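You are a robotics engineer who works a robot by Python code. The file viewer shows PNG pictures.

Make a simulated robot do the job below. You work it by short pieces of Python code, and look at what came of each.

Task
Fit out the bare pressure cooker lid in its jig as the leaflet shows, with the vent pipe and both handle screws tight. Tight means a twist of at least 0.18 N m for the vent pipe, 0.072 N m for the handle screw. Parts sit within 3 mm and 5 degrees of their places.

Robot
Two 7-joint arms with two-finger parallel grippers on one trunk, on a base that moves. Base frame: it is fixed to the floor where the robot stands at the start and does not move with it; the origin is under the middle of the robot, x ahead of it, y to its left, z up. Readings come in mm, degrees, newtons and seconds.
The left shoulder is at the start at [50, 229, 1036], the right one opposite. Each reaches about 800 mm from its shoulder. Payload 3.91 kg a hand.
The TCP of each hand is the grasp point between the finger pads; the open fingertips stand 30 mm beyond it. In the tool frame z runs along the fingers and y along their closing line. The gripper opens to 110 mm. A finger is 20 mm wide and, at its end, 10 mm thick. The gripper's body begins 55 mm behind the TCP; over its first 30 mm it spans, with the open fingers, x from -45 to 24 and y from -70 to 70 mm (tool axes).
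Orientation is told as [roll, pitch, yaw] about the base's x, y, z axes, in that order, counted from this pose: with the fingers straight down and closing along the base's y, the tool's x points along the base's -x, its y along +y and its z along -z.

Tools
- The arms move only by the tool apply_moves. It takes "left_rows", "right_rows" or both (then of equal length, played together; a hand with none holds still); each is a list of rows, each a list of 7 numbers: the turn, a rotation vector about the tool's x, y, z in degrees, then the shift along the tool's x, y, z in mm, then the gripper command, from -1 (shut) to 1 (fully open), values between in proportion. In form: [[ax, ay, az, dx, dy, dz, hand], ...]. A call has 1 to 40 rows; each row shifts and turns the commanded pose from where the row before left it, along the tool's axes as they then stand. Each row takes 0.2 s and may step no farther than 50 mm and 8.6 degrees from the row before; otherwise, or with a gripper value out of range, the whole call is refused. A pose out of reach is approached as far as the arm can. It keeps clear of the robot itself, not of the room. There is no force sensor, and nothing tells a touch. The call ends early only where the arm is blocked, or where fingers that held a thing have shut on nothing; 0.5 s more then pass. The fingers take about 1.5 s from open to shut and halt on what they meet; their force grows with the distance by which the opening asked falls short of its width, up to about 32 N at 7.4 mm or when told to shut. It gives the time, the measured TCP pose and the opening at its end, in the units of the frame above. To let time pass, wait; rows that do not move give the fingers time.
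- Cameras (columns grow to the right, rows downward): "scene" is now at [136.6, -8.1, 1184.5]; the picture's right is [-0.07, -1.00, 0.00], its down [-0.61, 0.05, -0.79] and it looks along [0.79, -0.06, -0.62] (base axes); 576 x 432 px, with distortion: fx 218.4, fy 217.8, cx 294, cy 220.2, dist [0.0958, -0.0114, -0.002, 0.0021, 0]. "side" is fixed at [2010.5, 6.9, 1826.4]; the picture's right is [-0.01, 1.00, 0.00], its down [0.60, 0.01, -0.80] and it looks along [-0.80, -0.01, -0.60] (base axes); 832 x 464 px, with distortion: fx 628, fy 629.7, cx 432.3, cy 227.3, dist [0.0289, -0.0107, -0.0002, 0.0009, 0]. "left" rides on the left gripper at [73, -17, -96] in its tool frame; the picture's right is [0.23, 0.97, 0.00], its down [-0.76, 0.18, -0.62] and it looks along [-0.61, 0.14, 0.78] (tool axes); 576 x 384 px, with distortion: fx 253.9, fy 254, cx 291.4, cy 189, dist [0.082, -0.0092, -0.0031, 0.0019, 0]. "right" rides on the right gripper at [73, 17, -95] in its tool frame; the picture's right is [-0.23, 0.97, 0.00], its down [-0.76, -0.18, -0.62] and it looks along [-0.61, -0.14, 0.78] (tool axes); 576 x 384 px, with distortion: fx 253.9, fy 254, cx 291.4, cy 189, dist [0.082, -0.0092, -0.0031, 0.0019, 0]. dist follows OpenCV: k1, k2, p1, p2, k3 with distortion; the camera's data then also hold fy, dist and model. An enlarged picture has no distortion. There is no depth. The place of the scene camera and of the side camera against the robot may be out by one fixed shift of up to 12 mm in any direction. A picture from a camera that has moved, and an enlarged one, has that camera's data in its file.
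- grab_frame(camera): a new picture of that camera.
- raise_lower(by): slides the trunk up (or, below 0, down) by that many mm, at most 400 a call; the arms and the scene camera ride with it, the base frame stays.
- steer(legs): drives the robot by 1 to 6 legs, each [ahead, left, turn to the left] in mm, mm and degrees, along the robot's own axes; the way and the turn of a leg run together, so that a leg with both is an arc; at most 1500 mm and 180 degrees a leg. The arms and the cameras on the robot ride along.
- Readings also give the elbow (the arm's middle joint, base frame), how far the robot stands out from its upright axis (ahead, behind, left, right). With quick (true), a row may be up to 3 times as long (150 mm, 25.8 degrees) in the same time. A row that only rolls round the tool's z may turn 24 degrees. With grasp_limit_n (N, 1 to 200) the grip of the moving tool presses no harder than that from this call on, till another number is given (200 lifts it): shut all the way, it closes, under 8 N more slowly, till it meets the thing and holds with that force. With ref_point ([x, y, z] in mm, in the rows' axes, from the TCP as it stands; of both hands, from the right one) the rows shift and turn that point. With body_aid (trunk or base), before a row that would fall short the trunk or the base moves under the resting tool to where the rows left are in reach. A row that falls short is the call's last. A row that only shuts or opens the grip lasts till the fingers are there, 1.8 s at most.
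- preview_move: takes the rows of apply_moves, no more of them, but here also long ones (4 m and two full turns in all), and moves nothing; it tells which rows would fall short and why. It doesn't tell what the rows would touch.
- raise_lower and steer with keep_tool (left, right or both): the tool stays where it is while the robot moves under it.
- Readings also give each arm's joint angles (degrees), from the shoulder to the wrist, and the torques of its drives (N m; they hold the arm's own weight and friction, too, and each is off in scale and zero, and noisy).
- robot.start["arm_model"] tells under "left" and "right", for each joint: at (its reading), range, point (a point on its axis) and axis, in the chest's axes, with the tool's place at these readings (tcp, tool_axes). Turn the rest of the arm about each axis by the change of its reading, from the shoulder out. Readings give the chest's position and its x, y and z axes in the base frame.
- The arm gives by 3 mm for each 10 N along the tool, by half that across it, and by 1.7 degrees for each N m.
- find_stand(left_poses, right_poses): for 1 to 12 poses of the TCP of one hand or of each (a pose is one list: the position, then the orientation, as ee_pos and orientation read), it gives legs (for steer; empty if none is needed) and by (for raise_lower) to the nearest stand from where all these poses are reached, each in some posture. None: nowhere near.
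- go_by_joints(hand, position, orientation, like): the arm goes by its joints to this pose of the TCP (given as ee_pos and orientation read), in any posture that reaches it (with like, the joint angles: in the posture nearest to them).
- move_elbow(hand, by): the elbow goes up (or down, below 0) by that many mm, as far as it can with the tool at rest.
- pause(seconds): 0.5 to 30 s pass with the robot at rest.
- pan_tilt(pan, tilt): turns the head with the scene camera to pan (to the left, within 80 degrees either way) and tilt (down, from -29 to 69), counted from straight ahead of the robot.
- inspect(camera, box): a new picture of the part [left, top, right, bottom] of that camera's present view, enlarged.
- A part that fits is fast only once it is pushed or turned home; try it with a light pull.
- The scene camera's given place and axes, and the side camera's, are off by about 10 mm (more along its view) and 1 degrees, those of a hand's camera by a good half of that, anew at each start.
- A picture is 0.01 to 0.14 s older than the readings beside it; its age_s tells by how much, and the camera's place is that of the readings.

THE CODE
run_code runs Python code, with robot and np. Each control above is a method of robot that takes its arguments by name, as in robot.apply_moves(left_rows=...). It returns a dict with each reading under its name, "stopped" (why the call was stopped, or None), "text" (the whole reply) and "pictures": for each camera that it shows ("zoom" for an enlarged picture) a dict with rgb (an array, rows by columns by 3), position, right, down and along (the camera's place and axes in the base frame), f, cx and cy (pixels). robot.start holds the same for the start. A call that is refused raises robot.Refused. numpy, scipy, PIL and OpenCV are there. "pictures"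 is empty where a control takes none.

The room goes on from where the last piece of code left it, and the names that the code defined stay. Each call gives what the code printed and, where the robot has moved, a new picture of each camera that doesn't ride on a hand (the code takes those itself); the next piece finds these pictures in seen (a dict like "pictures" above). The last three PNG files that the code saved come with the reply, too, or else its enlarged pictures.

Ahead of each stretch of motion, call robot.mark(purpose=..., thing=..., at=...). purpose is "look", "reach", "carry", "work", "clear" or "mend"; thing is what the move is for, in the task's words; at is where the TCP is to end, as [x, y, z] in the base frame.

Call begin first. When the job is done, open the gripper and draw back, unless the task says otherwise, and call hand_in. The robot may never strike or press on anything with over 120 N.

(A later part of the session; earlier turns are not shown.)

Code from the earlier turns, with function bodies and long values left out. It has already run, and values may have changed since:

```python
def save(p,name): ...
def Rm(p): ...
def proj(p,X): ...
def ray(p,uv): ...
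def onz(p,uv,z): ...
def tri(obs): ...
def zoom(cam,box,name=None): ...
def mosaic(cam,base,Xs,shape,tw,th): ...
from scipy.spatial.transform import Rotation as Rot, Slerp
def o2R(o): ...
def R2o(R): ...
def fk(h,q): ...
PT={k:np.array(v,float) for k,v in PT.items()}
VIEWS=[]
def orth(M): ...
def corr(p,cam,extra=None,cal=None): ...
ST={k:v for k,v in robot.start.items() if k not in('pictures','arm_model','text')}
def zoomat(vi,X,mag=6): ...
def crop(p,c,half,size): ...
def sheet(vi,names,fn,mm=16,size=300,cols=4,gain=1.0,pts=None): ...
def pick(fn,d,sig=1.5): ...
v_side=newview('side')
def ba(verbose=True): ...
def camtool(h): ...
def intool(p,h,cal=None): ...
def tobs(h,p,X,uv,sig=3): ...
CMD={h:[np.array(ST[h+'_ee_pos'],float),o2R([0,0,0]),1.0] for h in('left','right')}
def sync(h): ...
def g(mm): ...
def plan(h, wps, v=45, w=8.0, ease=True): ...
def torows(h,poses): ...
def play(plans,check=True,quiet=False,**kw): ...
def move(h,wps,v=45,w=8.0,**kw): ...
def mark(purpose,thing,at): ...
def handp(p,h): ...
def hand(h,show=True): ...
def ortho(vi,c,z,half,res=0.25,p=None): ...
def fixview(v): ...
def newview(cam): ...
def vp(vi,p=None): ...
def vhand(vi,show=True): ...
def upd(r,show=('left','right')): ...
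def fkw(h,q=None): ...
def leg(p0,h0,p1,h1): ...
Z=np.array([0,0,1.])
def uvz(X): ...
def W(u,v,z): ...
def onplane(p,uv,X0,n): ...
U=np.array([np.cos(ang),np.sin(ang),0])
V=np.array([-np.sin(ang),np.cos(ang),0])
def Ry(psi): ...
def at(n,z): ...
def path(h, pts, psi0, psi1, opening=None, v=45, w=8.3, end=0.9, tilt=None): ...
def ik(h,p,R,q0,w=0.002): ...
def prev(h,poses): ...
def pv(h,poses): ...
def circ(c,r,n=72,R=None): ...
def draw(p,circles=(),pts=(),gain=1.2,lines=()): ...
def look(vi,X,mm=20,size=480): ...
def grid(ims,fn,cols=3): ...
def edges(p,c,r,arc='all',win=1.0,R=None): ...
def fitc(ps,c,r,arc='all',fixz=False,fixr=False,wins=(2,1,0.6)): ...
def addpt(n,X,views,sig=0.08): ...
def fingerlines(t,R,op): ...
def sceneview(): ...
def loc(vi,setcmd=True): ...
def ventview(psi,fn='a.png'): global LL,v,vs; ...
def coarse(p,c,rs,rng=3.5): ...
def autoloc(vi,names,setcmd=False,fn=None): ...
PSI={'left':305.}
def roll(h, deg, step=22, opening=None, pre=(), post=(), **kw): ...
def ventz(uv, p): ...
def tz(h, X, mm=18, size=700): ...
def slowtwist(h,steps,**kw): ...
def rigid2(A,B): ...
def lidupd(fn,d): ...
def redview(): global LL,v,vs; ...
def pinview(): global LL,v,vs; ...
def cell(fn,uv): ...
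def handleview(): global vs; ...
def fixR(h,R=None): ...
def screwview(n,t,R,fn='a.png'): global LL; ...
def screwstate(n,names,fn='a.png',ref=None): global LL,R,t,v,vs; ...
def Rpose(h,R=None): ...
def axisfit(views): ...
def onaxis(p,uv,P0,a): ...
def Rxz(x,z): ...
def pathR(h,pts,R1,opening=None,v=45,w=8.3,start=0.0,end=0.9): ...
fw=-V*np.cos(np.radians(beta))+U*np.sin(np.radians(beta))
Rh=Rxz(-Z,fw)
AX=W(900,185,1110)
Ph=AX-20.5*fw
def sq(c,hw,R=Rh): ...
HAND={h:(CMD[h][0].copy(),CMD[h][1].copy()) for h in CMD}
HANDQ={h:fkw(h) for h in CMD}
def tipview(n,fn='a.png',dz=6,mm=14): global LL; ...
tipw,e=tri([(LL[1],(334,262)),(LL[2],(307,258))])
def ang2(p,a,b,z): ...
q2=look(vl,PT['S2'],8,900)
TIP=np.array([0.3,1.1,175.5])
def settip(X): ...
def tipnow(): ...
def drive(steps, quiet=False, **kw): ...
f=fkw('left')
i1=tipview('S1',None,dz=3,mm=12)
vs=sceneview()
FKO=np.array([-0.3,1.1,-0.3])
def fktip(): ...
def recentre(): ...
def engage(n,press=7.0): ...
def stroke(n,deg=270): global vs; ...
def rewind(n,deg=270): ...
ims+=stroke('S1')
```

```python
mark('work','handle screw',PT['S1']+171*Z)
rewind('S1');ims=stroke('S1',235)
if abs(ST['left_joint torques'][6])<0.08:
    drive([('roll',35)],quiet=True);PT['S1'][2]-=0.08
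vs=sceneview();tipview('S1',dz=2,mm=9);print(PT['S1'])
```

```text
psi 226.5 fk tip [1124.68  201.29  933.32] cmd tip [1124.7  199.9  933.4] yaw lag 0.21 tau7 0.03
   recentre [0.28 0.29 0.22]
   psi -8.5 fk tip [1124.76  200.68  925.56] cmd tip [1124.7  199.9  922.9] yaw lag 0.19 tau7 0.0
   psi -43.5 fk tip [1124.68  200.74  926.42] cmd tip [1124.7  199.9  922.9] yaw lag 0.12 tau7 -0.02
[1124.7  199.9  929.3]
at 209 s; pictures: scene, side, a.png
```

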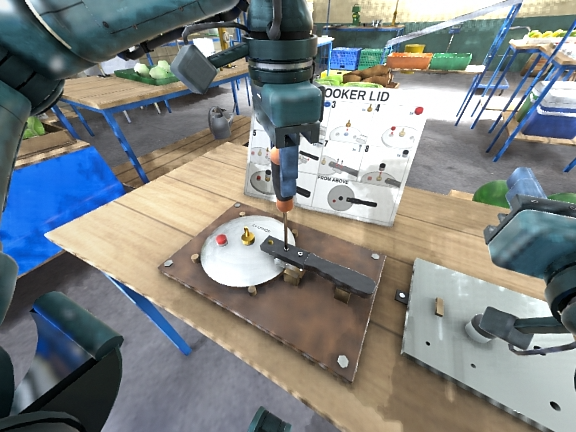

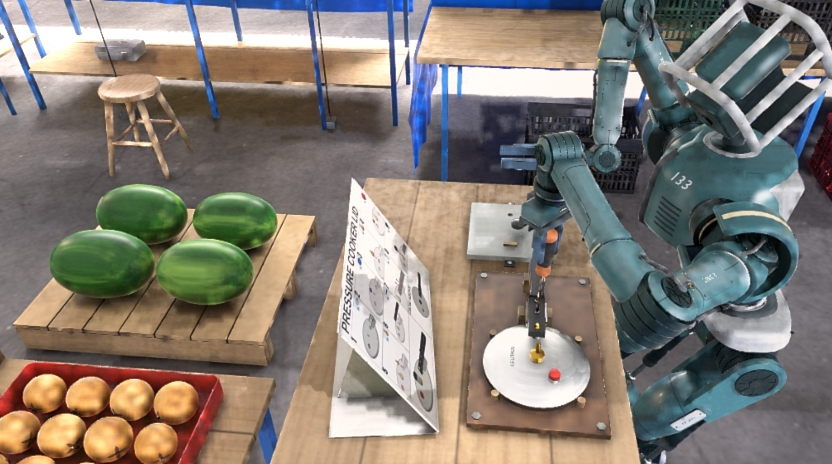

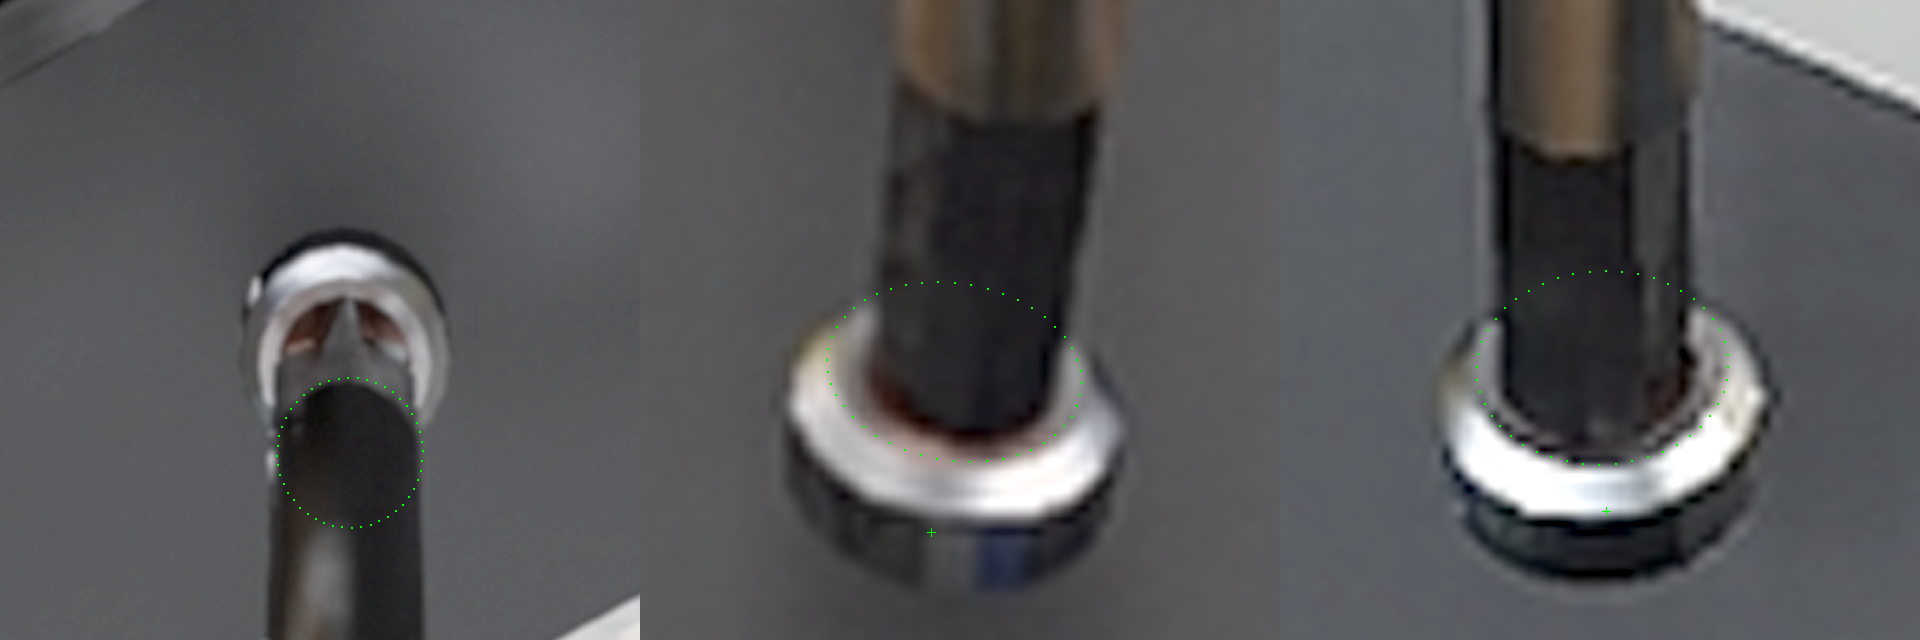

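```python
def tighten(n,steps,stop=-0.075):
    global vs
    ims=[]
    for d in steps:
        drive([('roll',d-2),('roll',2)],quiet=True)
        ims.append(draw(tz('left',[0,1,176],7,400),gain=1.5));ims.append(draw(look(v_side,PT[n]+4*Z,9,400),[(PT[n],3.55)],gain=1.5))
        if ST['left_joint torques'][6]<stop or fktip()[2]>PT[n][2]-1.8: break
    grid(ims[0::2]+ims[1::2],'a.png',len(ims)//2)
mark('work','handle screw',PT['S1']+171*Z)
rewind('S1');recentre();drive(engage('S1',7.5),quiet=True)
tighten('S1',[20,20,20,20])
```

```text
psi 226.5 fk tip [1123.65  200.98  932.68] cmd tip [1124.7  199.9  932.8] yaw lag 0.22 tau7 0.02
   recentre [-0.75 -0.02  0.19]
   psi 226.5 fk tip [1124.86  200.34  924.62] cmd tip [1124.7  199.9  921.8] yaw lag 0.04 tau7 0.03
   psi 206.5 fk tip [1124.78  201.03  923.94] cmd tip [1124.7  199.9  921.8] yaw lag 0.19 tau7 -0.03
   psi 186.5 fk tip [1124.63  200.43  924.68] cmd tip [1124.7  199.9  921.8] yaw lag 0.27 tau7 -0.06
   psi 166.5 fk tip [1124.73  200.67  926.57] cmd tip [1124.7  199.9  921.8] yaw lag 0.72 tau7 -0.11
at 216 s; pictures: scene, side, a.png
```

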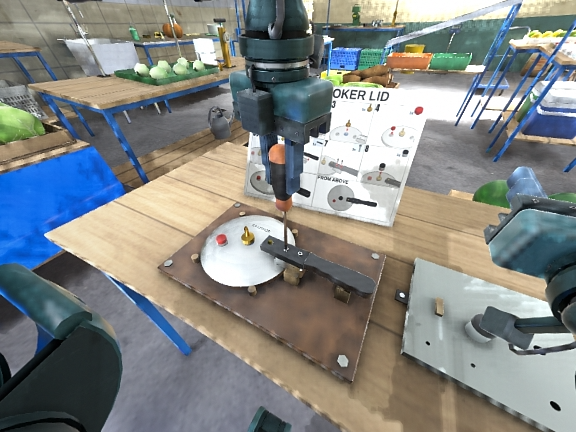

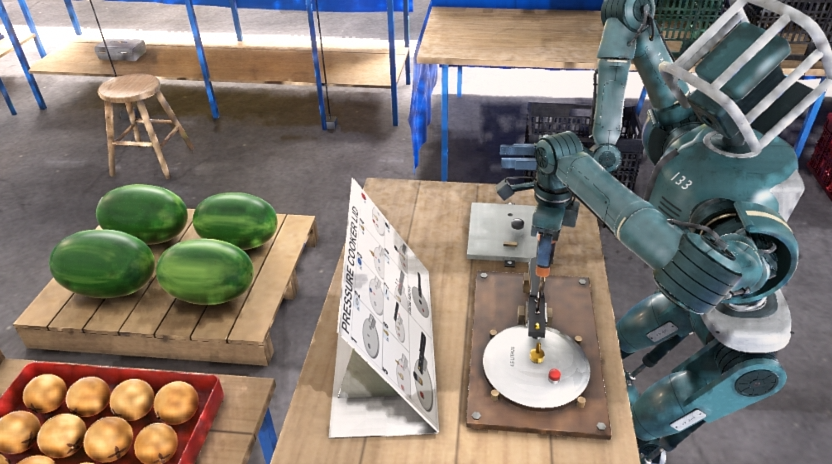

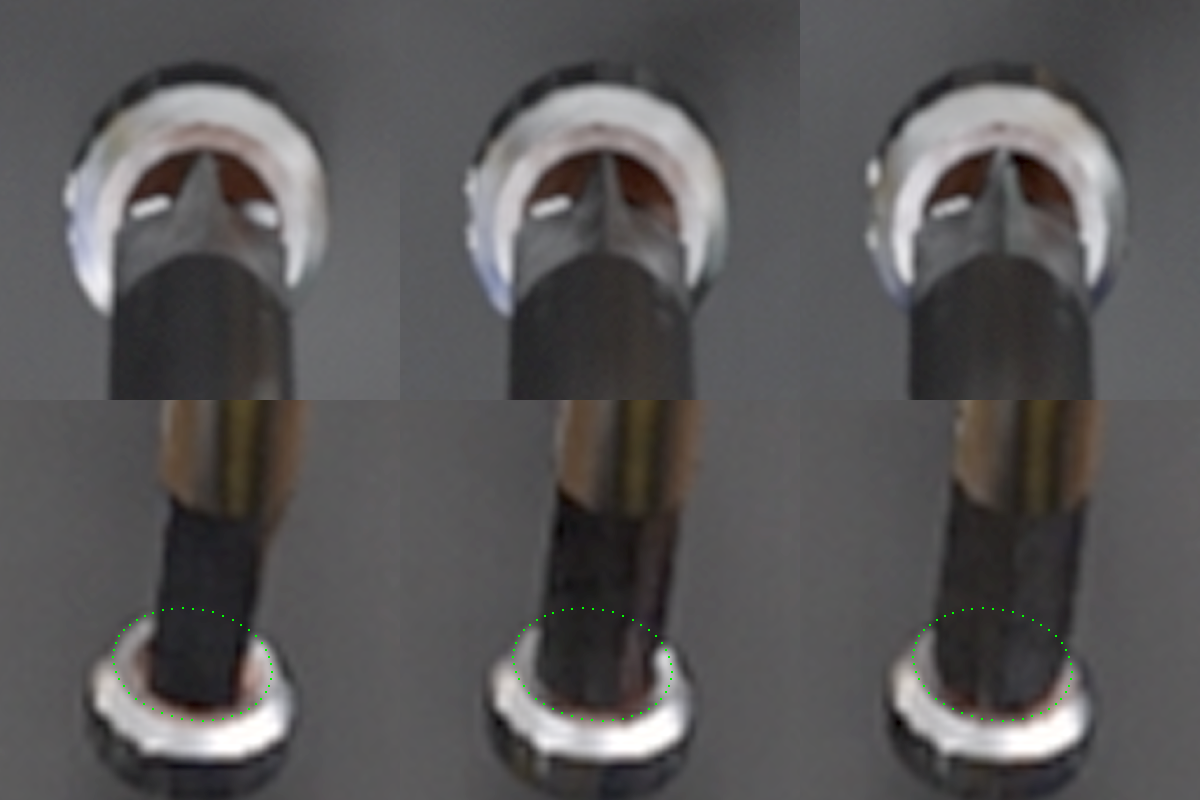

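```python
ims=[]
drive([('roll',4),('roll',2),('roll',1)],quiet=True)
ims+=[draw(tz('left',[0,1,176],7,400),gain=1.5),draw(look(v_side,PT['S1']+4*Z,9,400),[(PT['S1'],3.55)],gain=1.5)]
upd(robot.pause(seconds=0.5),());print(ST['left_joint torques'],R2o(fkw('left')[1])[2]-R2o(CMD['left'][1])[2])
grid(ims,'a.png')
```

```text
psi 159.5 fk tip [1124.72  200.74  926.6 ] cmd tip [1124.7  199.9  921.8] yaw lag 0.94 tau7 -0.12
[6.12, -3.84, 2.52, -2.45, -0.03, -0.15, -0.11] 0.6638348296096694
at 217 s; pictures: scene, side, a.png
```

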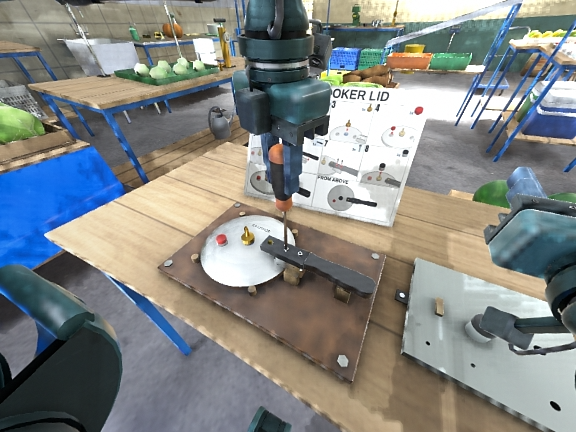

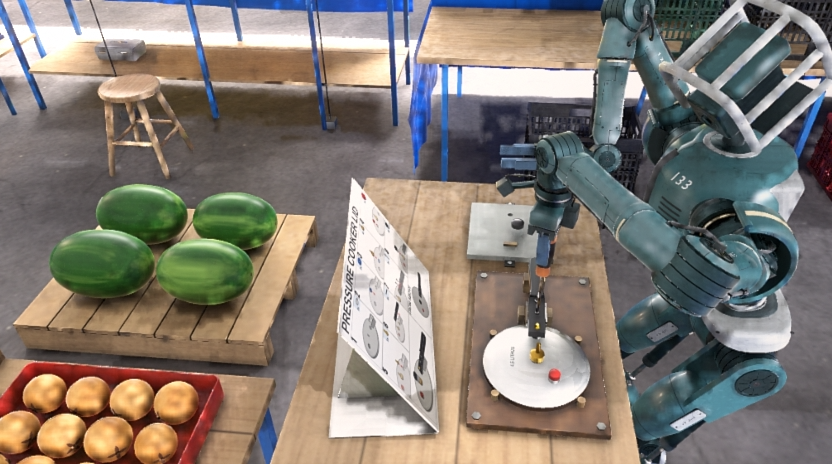

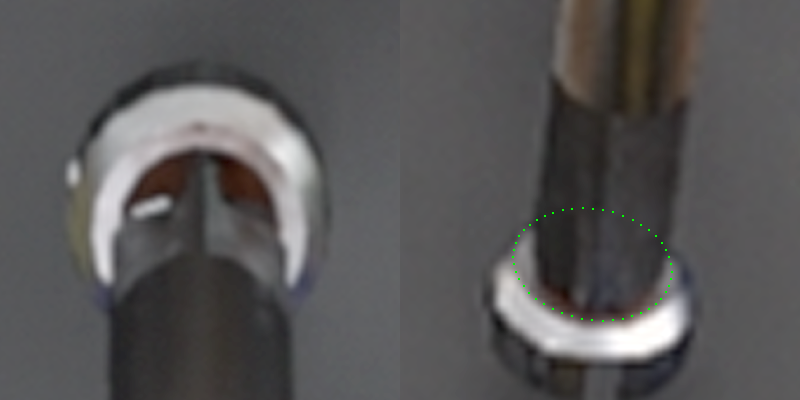

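```python
drive([('roll',7),('roll',3.5),('roll',1.5)],quiet=True)
ims+=[draw(tz('left',[0,1,176],7,400),gain=1.5),draw(look(v_side,PT['S1']+4*Z,9,400),[(PT['S1'],3.55)],gain=1.5)]
grid(ims,'a.png',4);print(ST['left_opening'])
```

```text
psi 147.5 fk tip [1125.    200.84  925.09] cmd tip [1124.7  199.9  921.8] yaw lag 0.85 tau7 -0.19
29.0
at 218 s; pictures: scene, side, a.png
```

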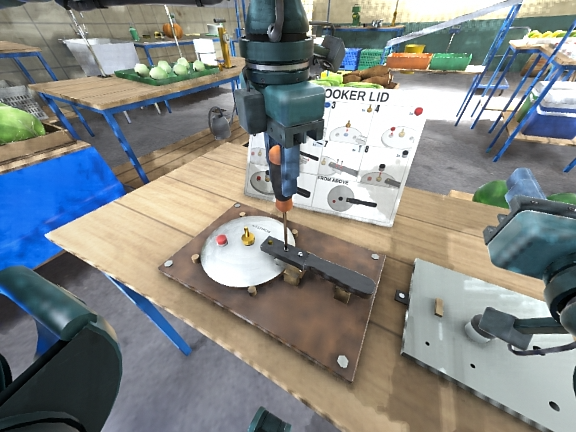

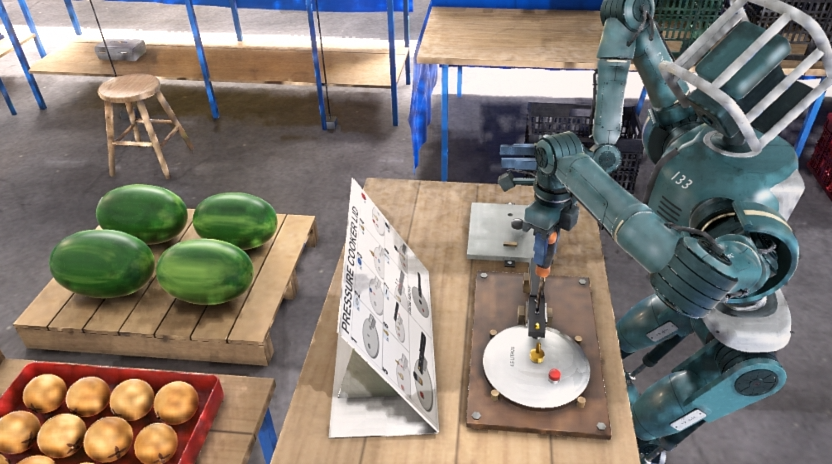

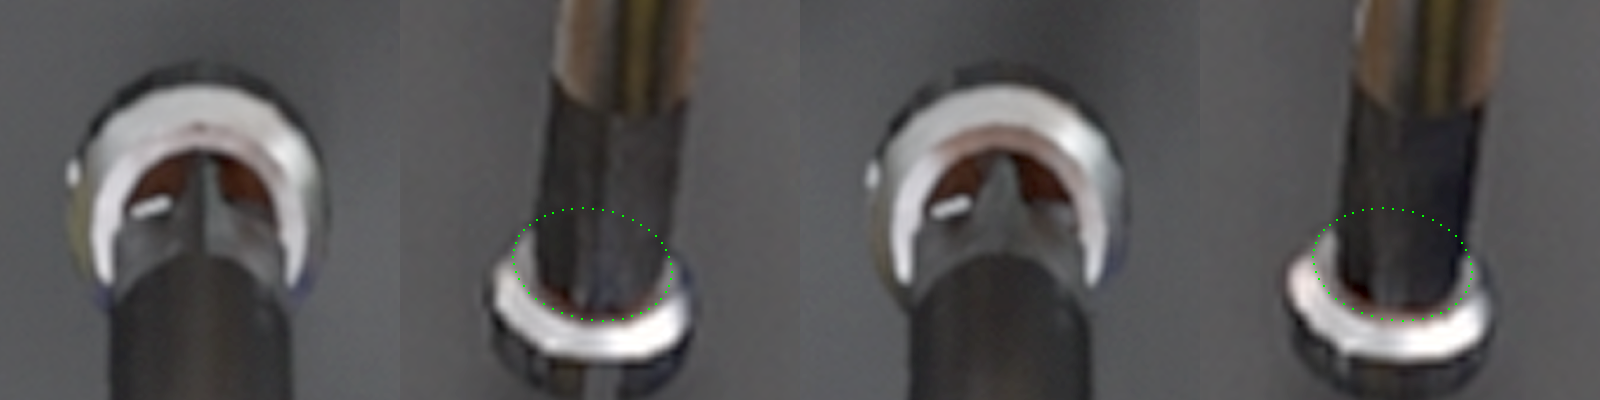

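```python
PT['S1'][2]=929.15
mark('carry','screwdriver',PT['S2']+180*Z)
drive([('to',PT['S1']-3*Z,5,-1),('to',at('S1',938.5),7),('to',at('S2',938.5),10.1,-25.5),('roll',-(250.6-147.5-26.5)),],quiet=True)
vs=sceneview();ims=tipview('S2',None,dz=3,mm=12)
ims+=[draw(look(vv,PT['S1'],10,640),[(PT['S1'],3.55),(PT['S1']-4*Z,4.5)],gain=1.4) for vv in(v_side,vs)]
grid(ims,'a.png')
```

```text
psi 250.6 fk tip [1095.24  204.32  938.45] cmd tip [1095.09  203.09  938.5 ] yaw lag 0.03 tau7 0.04
at 221 s; pictures: scene, side, a.png
```

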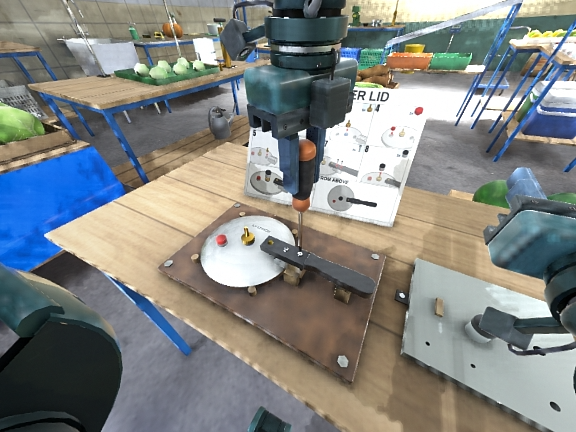

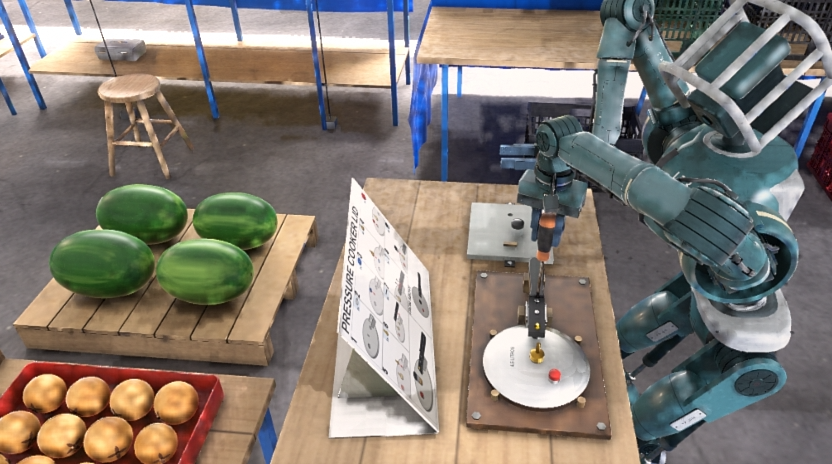

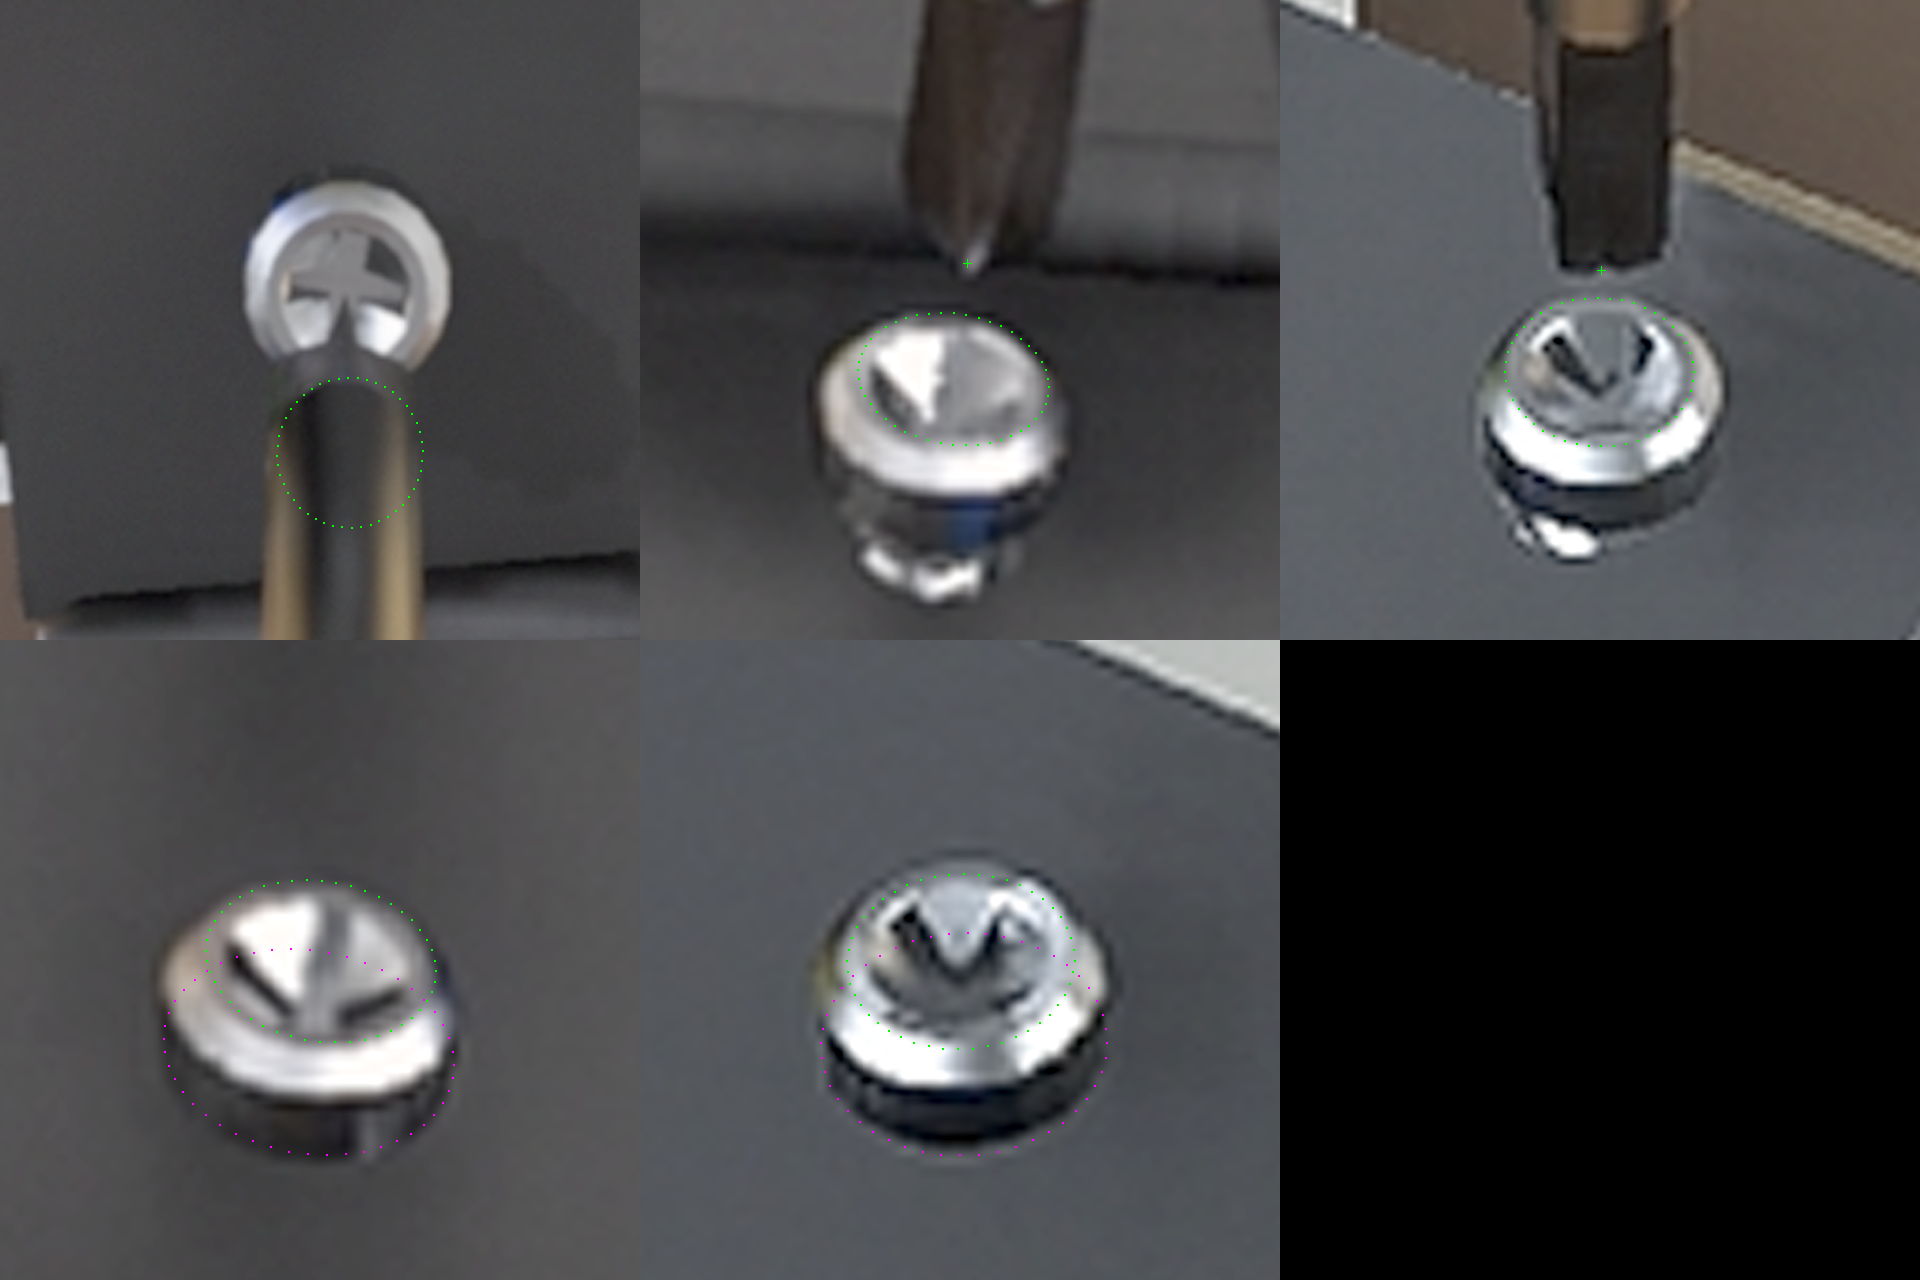

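```python
PT['S2']=np.array([1095.1,202.9,932.55])
mark('work','handle screw',PT['S2']+171*Z)
ims=stroke('S2',298);rewind('S2');ims+=stroke('S2')
grid(ims,'a.png');print(PT['S2'])
```

```text
recentre [0.45 0.13 0.25]
   psi -47.4 fk tip [1094.85  203.15  928.34] cmd tip [1095.1   202.9   925.55] yaw lag 0.46 tau7 -0.03
   psi 222.6 fk tip [1094.17  203.57  935.21] cmd tip [1095.1   202.9   935.39] yaw lag 0.19 tau7 0.02
   recentre [-0.63 -0.43  0.13]
   psi -47.4 fk tip [1095.    203.39  927.26] cmd tip [1095.1   202.9   924.89] yaw lag 0.06 tau7 0.03
[1095.1   202.9   931.29]
at 232 s; pictures: scene, side, a.png
```

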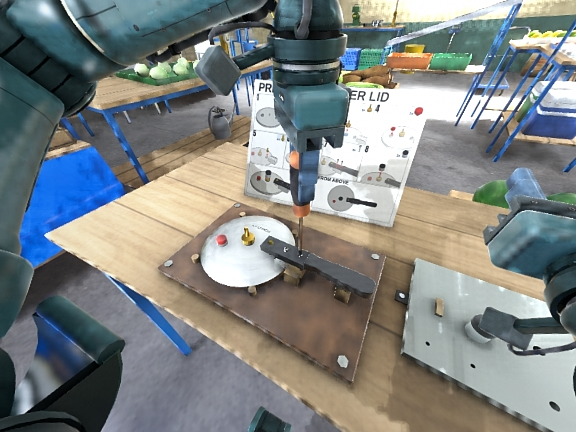

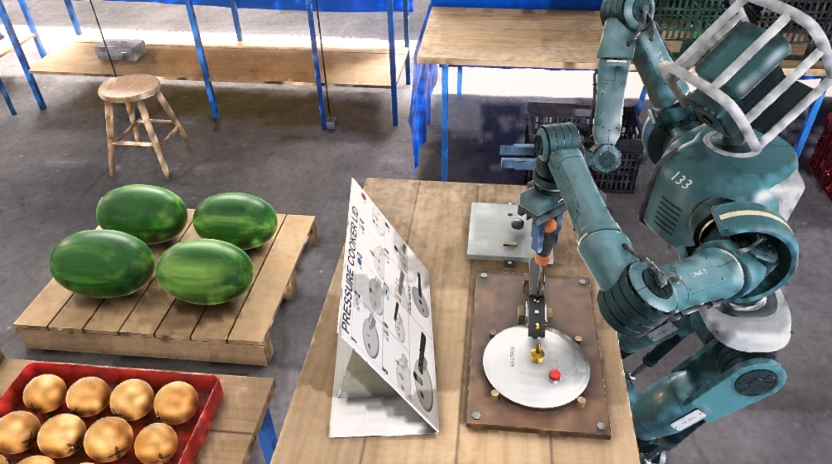

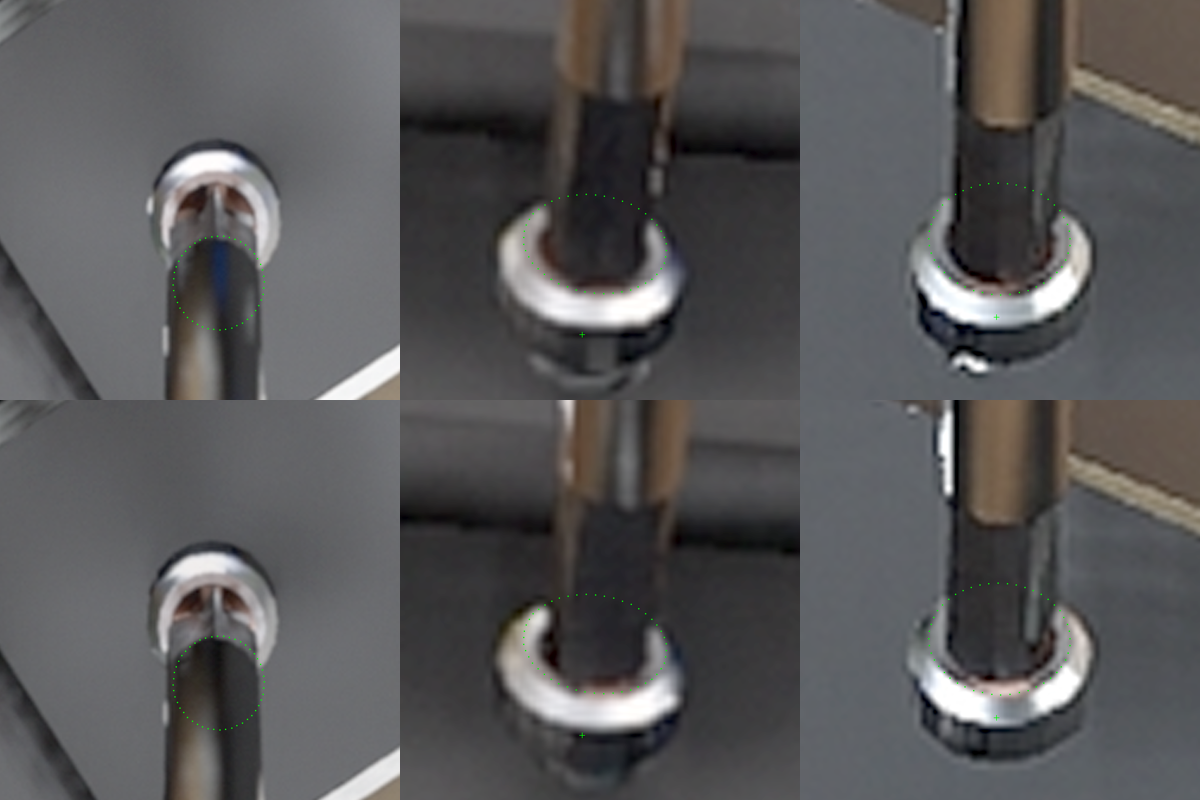

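```python
mark('work','handle screw',PT['S2']+170*Z)
ims=[]
for deg in(270,270,235):
    rewind('S2');ims+=stroke('S2',deg)
    e=fktip()-PT['S2']
    if np.linalg.norm(e[:2])>1.8 or e[2]>-1.8 or ST['left_joint torques'][6]<-0.08: print('check',e);break
else:
    drive([('roll',35)],quiet=True);PT['S2'][2]-=0.08
grid(ims,'a.png');print(PT['S2'])
```

```text
psi 222.6 fk tip [1095.91  204.65  934.64] cmd tip [1095.1   202.9   934.79] yaw lag 0.16 tau7 0.02
   recentre [1.11 0.65 0.16]
   psi -47.4 fk tip [1095.54  203.77  925.59] cmd tip [1095.1   202.9   924.29] yaw lag 0.15 tau7 -0.02
   psi 222.6 fk tip [1094.83  203.99  934.58] cmd tip [1095.1   202.9   934.19] yaw lag 0.38 tau7 0.03
   recentre [ 0.03 -0.01  0.69]
   psi -47.4 fk tip [1095.46  203.56  926.8 ] cmd tip [1095.1   202.9   923.69] yaw lag 0.31 tau7 -0.02
   psi 222.6 fk tip [1094.31  203.8   933.03] cmd tip [1095.1   202.9   933.59] yaw lag 0.18 tau7 0.02
   recentre [-0.49 -0.2  -0.26]
   psi -12.4 fk tip [1095.6   203.55  925.39] cmd tip [1095.1   202.9   923.09] yaw lag 0.32 tau7 -0.01
   psi -47.4 fk tip [1095.47  203.53  925.65] cmd tip [1095.1   202.9   923.09] yaw lag 0.12 tau7 0.0
[1095.1   202.9   929.49]
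at 253 s; pictures: scene, side, a.png
```

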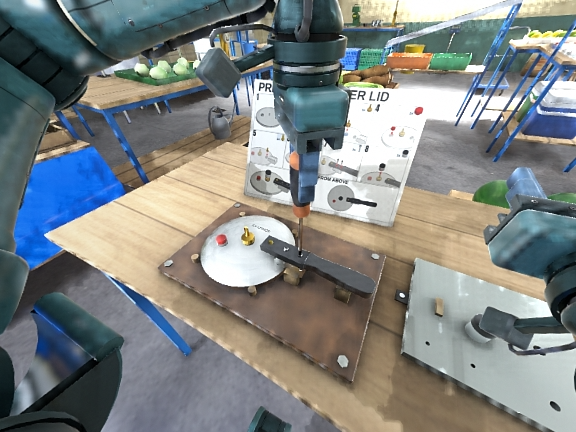

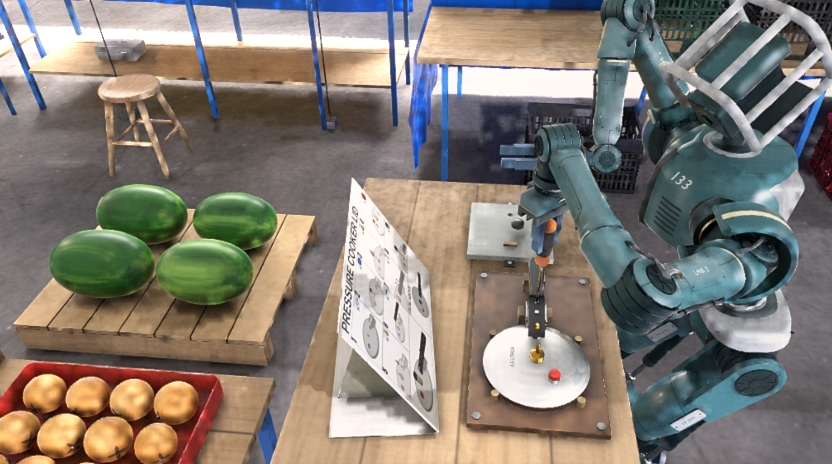

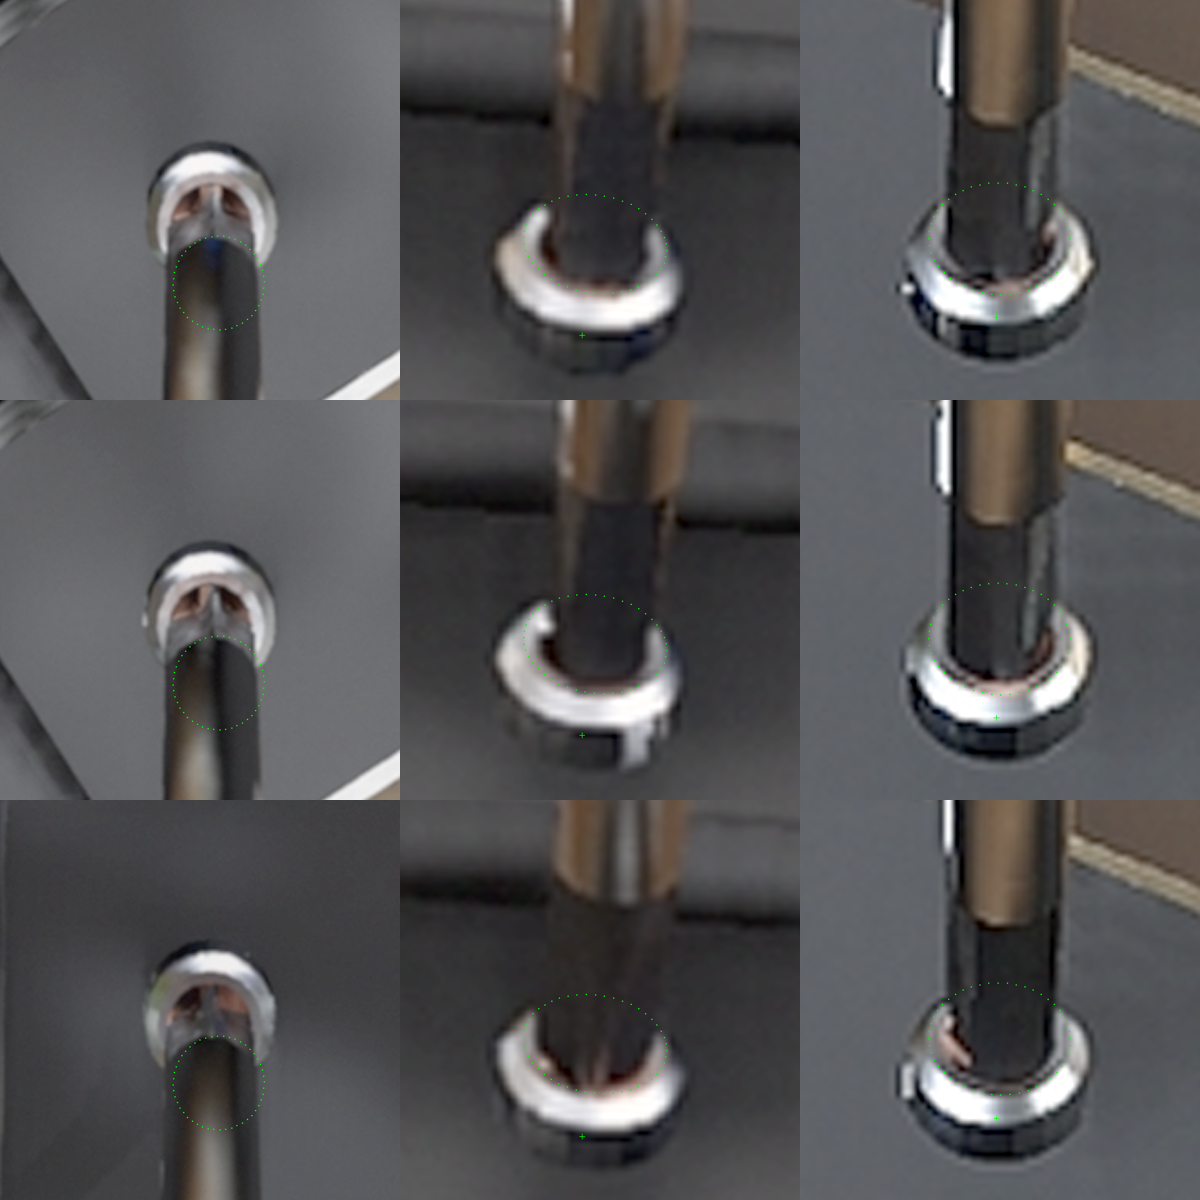

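```python
mark('work','handle screw',PT['S2']+171*Z)
rewind('S2');recentre();drive(engage('S2',7.7),quiet=True);PT['S2'][2]=929.3
tighten('S2',[45,22,18,16,16],stop=-0.135)
```

```text
psi 222.6 fk tip [1094.42  203.91  932.32] cmd tip [1095.1   202.9   932.99] yaw lag 0.29 tau7 0.03
   recentre [-0.38 -0.09 -0.37]
   psi 222.6 fk tip [1094.62  203.71  924.52] cmd tip [1095.1   202.9   921.79] yaw lag 0.12 tau7 -0.01
   psi 177.6 fk tip [1094.61  203.67  924.54] cmd tip [1095.1   202.9   921.79] yaw lag 0.12 tau7 -0.03
   psi 155.6 fk tip [1094.66  203.63  925.87] cmd tip [1095.1   202.9   921.79] yaw lag 0.57 tau7 -0.08
   psi 137.6 fk tip [1094.86  203.69  925.47] cmd tip [1095.1   202.9   921.79] yaw lag 0.67 tau7 -0.16
at 260 s; pictures: scene, side, a.png
```

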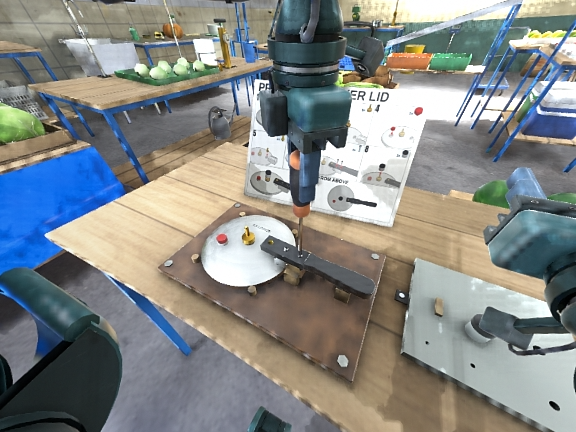

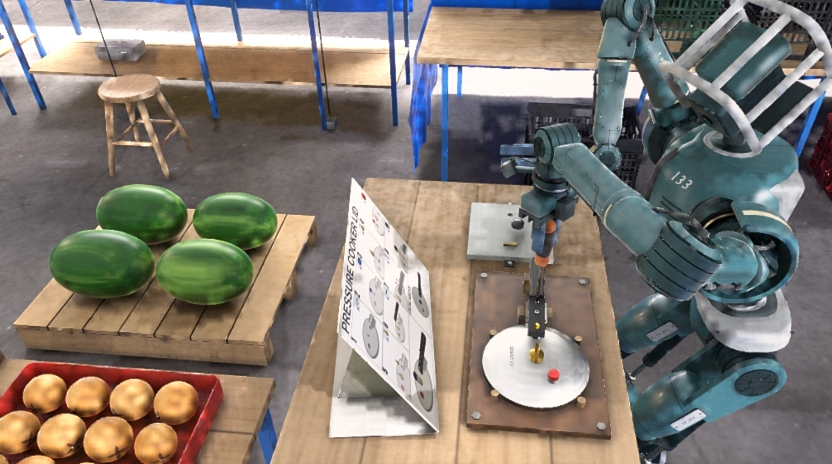

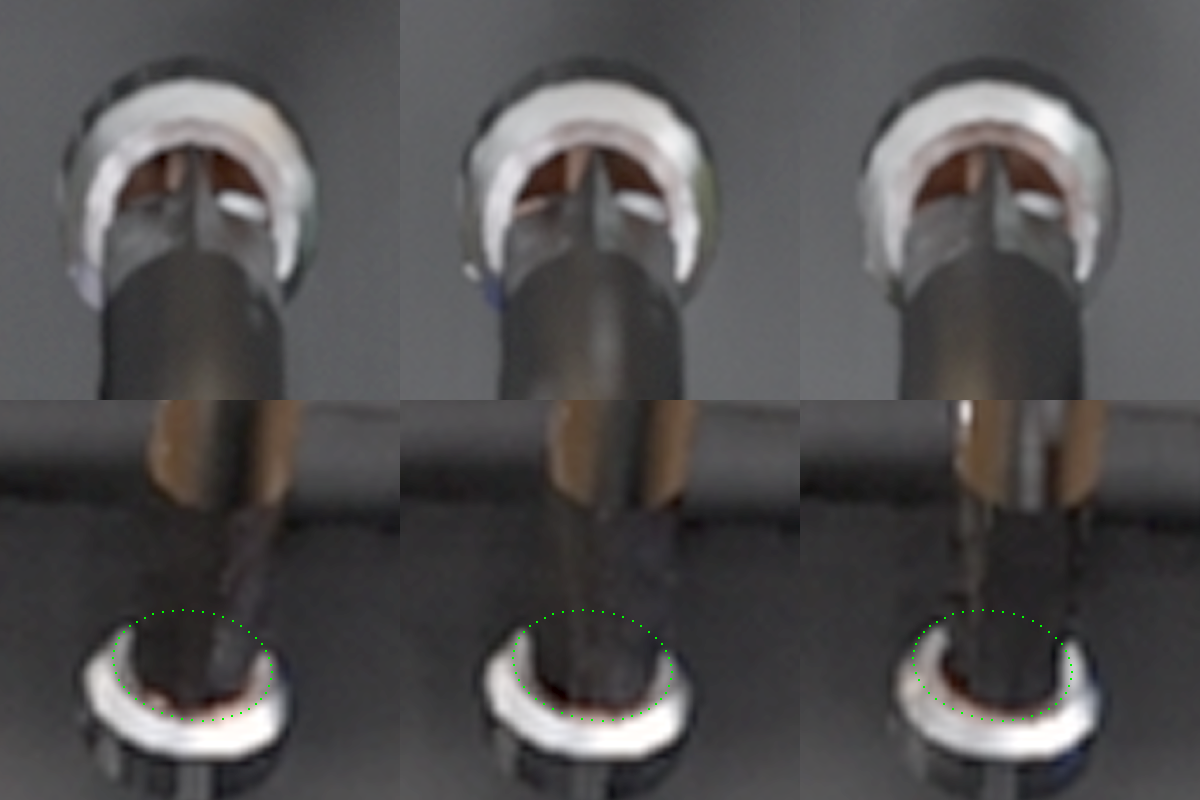

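```python
mark('clear','handle screw',at('S2',945+175.5))
drive([('to',PT['S2']-3*Z,5,-1),('to',at('S2',945),8)])
vs=sceneview();v=newview('left')
grid([draw(look(vs,PT['S2']+[15,0,0],45,600),pts=[PT['S1'],PT['S2']]),draw(look(v,PT['S2']+[15,0,0],45,600),pts=[PT['S1'],PT['S2']]),draw(look(vs,PT['vtop'],140,600),pts=[PT['vtop'],PT['ptop']])],'a.png',3)
```

```text
left t 261.3 [1097.9  201.5 1120.1] [ 0.2  0.2 43. ] open 29.0 d_cmd [ 1.83 -0.8  -0.4 ] fk-cmd [0.96 1.42 0.44] 
   q [ 135.7   43.5 -107.7  110.7  -54.6   93.1   22. ] tau [ 8.16 -2.4   3.67 -4.1   0.   -0.03  0.  ] elbow [1373.3  326.4 1282. ]
   psi 138.6 fk tip [1095.44  204.51  945.45] cmd tip [1095.1  202.9  945. ] yaw lag 0.09 tau7 0.0
at 261 s; pictures: scene, side, a.png
```

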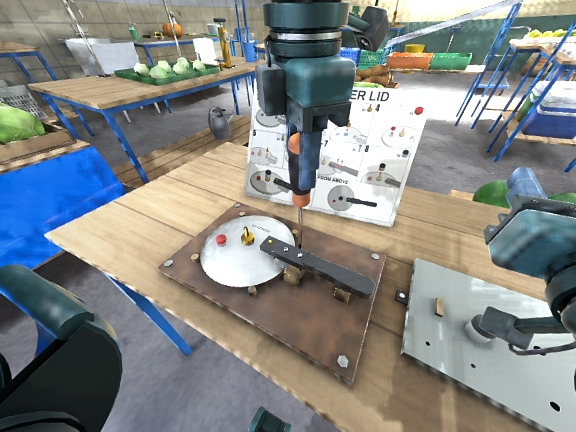

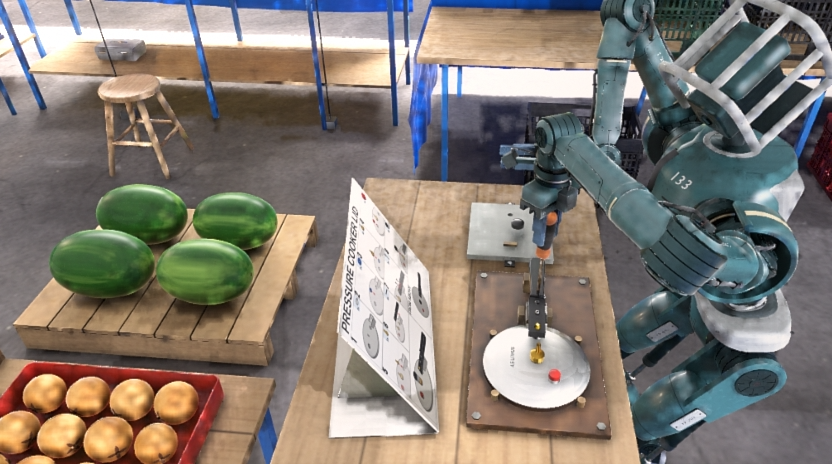

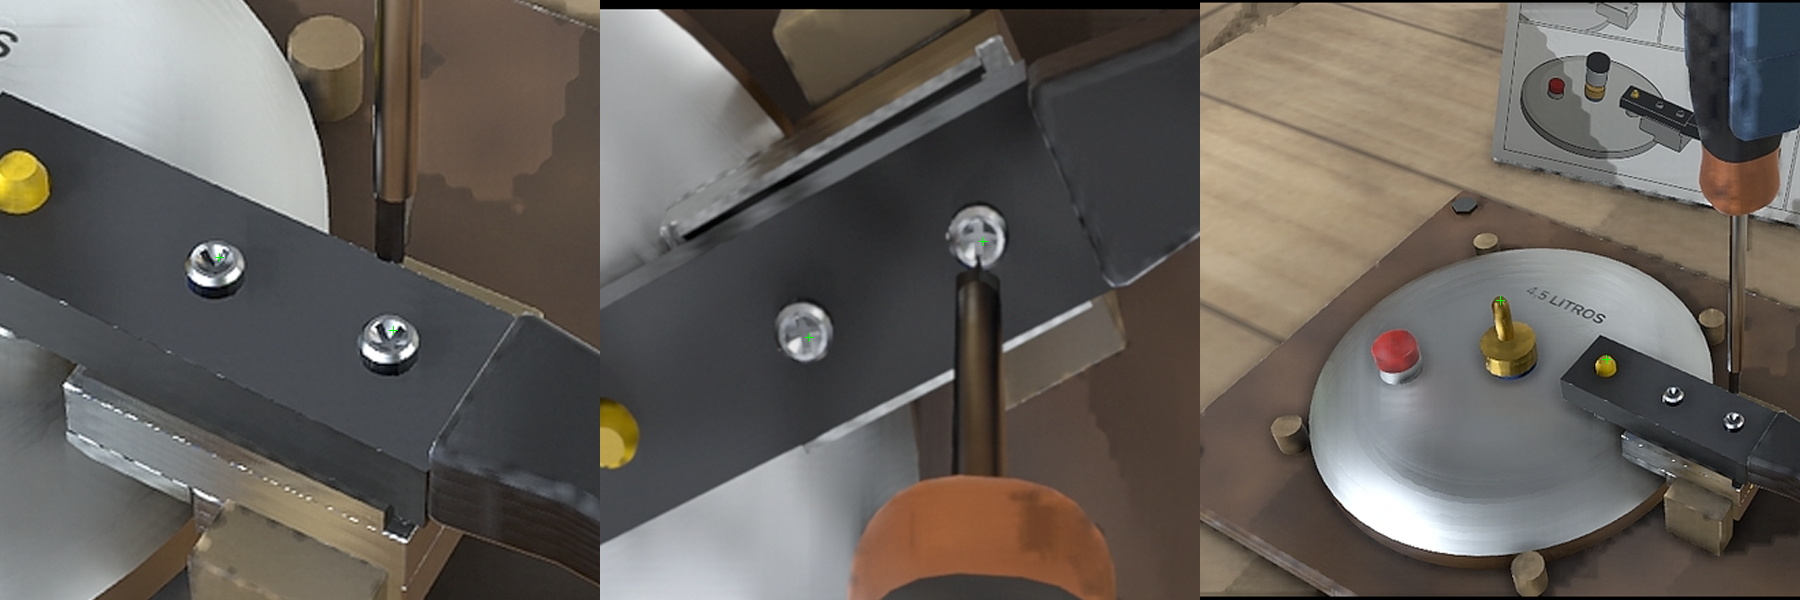

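```python
mark('carry','screwdriver',HAND['left'][0])
HL=HAND['left'][0]
pl=pathR('left',[CMD['left'][0]+[-15,-15,22],HL+95*U+12*V-4*Z,HL+40*U,HL],HAND['left'][1],None)
pr=pathR('right',[Ph-41*fw-45*U,Ph-38*fw],Rh,44)
print(len(pl),len(pr))
pr=[tuple(CMD['right'])]*(len(pl)-len(pr))+pr
for a,b in zip(pl,pr): print(np.round(uvz(a[0])),np.round(uvz(b[0])))
play({'left':pl,'right':pr});PSI['left']=93
for h in CMD: print(h,fkw(h)[0]-HANDQ[h][0],R2o(fkw(h)[1]),R2o(HANDQ[h][1]))
vs=sceneview();vr=newview('right')
save(VIEWS[vr]['p'],'r.png')
t,R_=fkw('left');ax=[(t+R_@np.array([0,0,-20]),t+R_@TIP)]
grid([draw(look(vs,AX,90,600),lines=ax+fingerlines(Ph,Rh,44)),draw(look(vr,AX,60,600),lines=ax+fingerlines(Ph,Rh,44))],'a.png',3)
```

```text
10 6
[1067.  302. 1128.] [ 817.  250. 1110.]
[1058.  292. 1141.] [ 817.  250. 1110.]
[1044.  270. 1147.] [ 817.  250. 1110.]
[1024.  241. 1154.] [ 817.  250. 1110.]
[1002.  207. 1161.] [ 825.  249. 1110.]
[ 973.  193. 1165.] [ 840.  248. 1110.]
[ 946.  187. 1167.] [ 861.  246. 1110.]
[ 925.  186. 1167.] [ 878.  245. 1110.]
[ 910.  186. 1167.] [ 890.  244. 1110.]
[ 902.  186. 1167.] [ 897.  243. 1110.]
left t 263.9 [ 916.    95.4 1167.7] [-0.5 -0.7 -2.7] open 29.0 d_cmd [ 0.63 -2.    0.7 ] fk-cmd [ 0.73 -0.57  0.63] 
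   q [122.8   3.  -98.3  56.8 -59.7 102.9 -32.1] tau [12.07  3.64  3.2  -3.22  0.03 -0.08  0.03] elbow [1157.3  255.  1282.3]
right t 263.9 [ 918.1  155.5 1112.4] [  81.2  -89.7 -173.8] open 44.4 d_cmd [1.75 0.38 2.4 ] fk-cmd [0.85 2.1  2.04] 
   q [ 145.8   -5.9 -129.2  131.1 -140.1   88.7  -30.6] tau [ 7.97  3.01  0.93 -2.54 -0.54  0.74  0.07] elbow [ 760.1  375.9 1364.6]
left [ 2.52 -0.38 -0.84] [-0.49 -0.65 -2.66] [-0.78 -0.7  -2.37]
right [ 1.67 39.   -0.15] [  74.66  -89.73 -167.26] [  21.11  -89.69 -113.69]
at 264 s; pictures: scene, side, r.png, a.png
```

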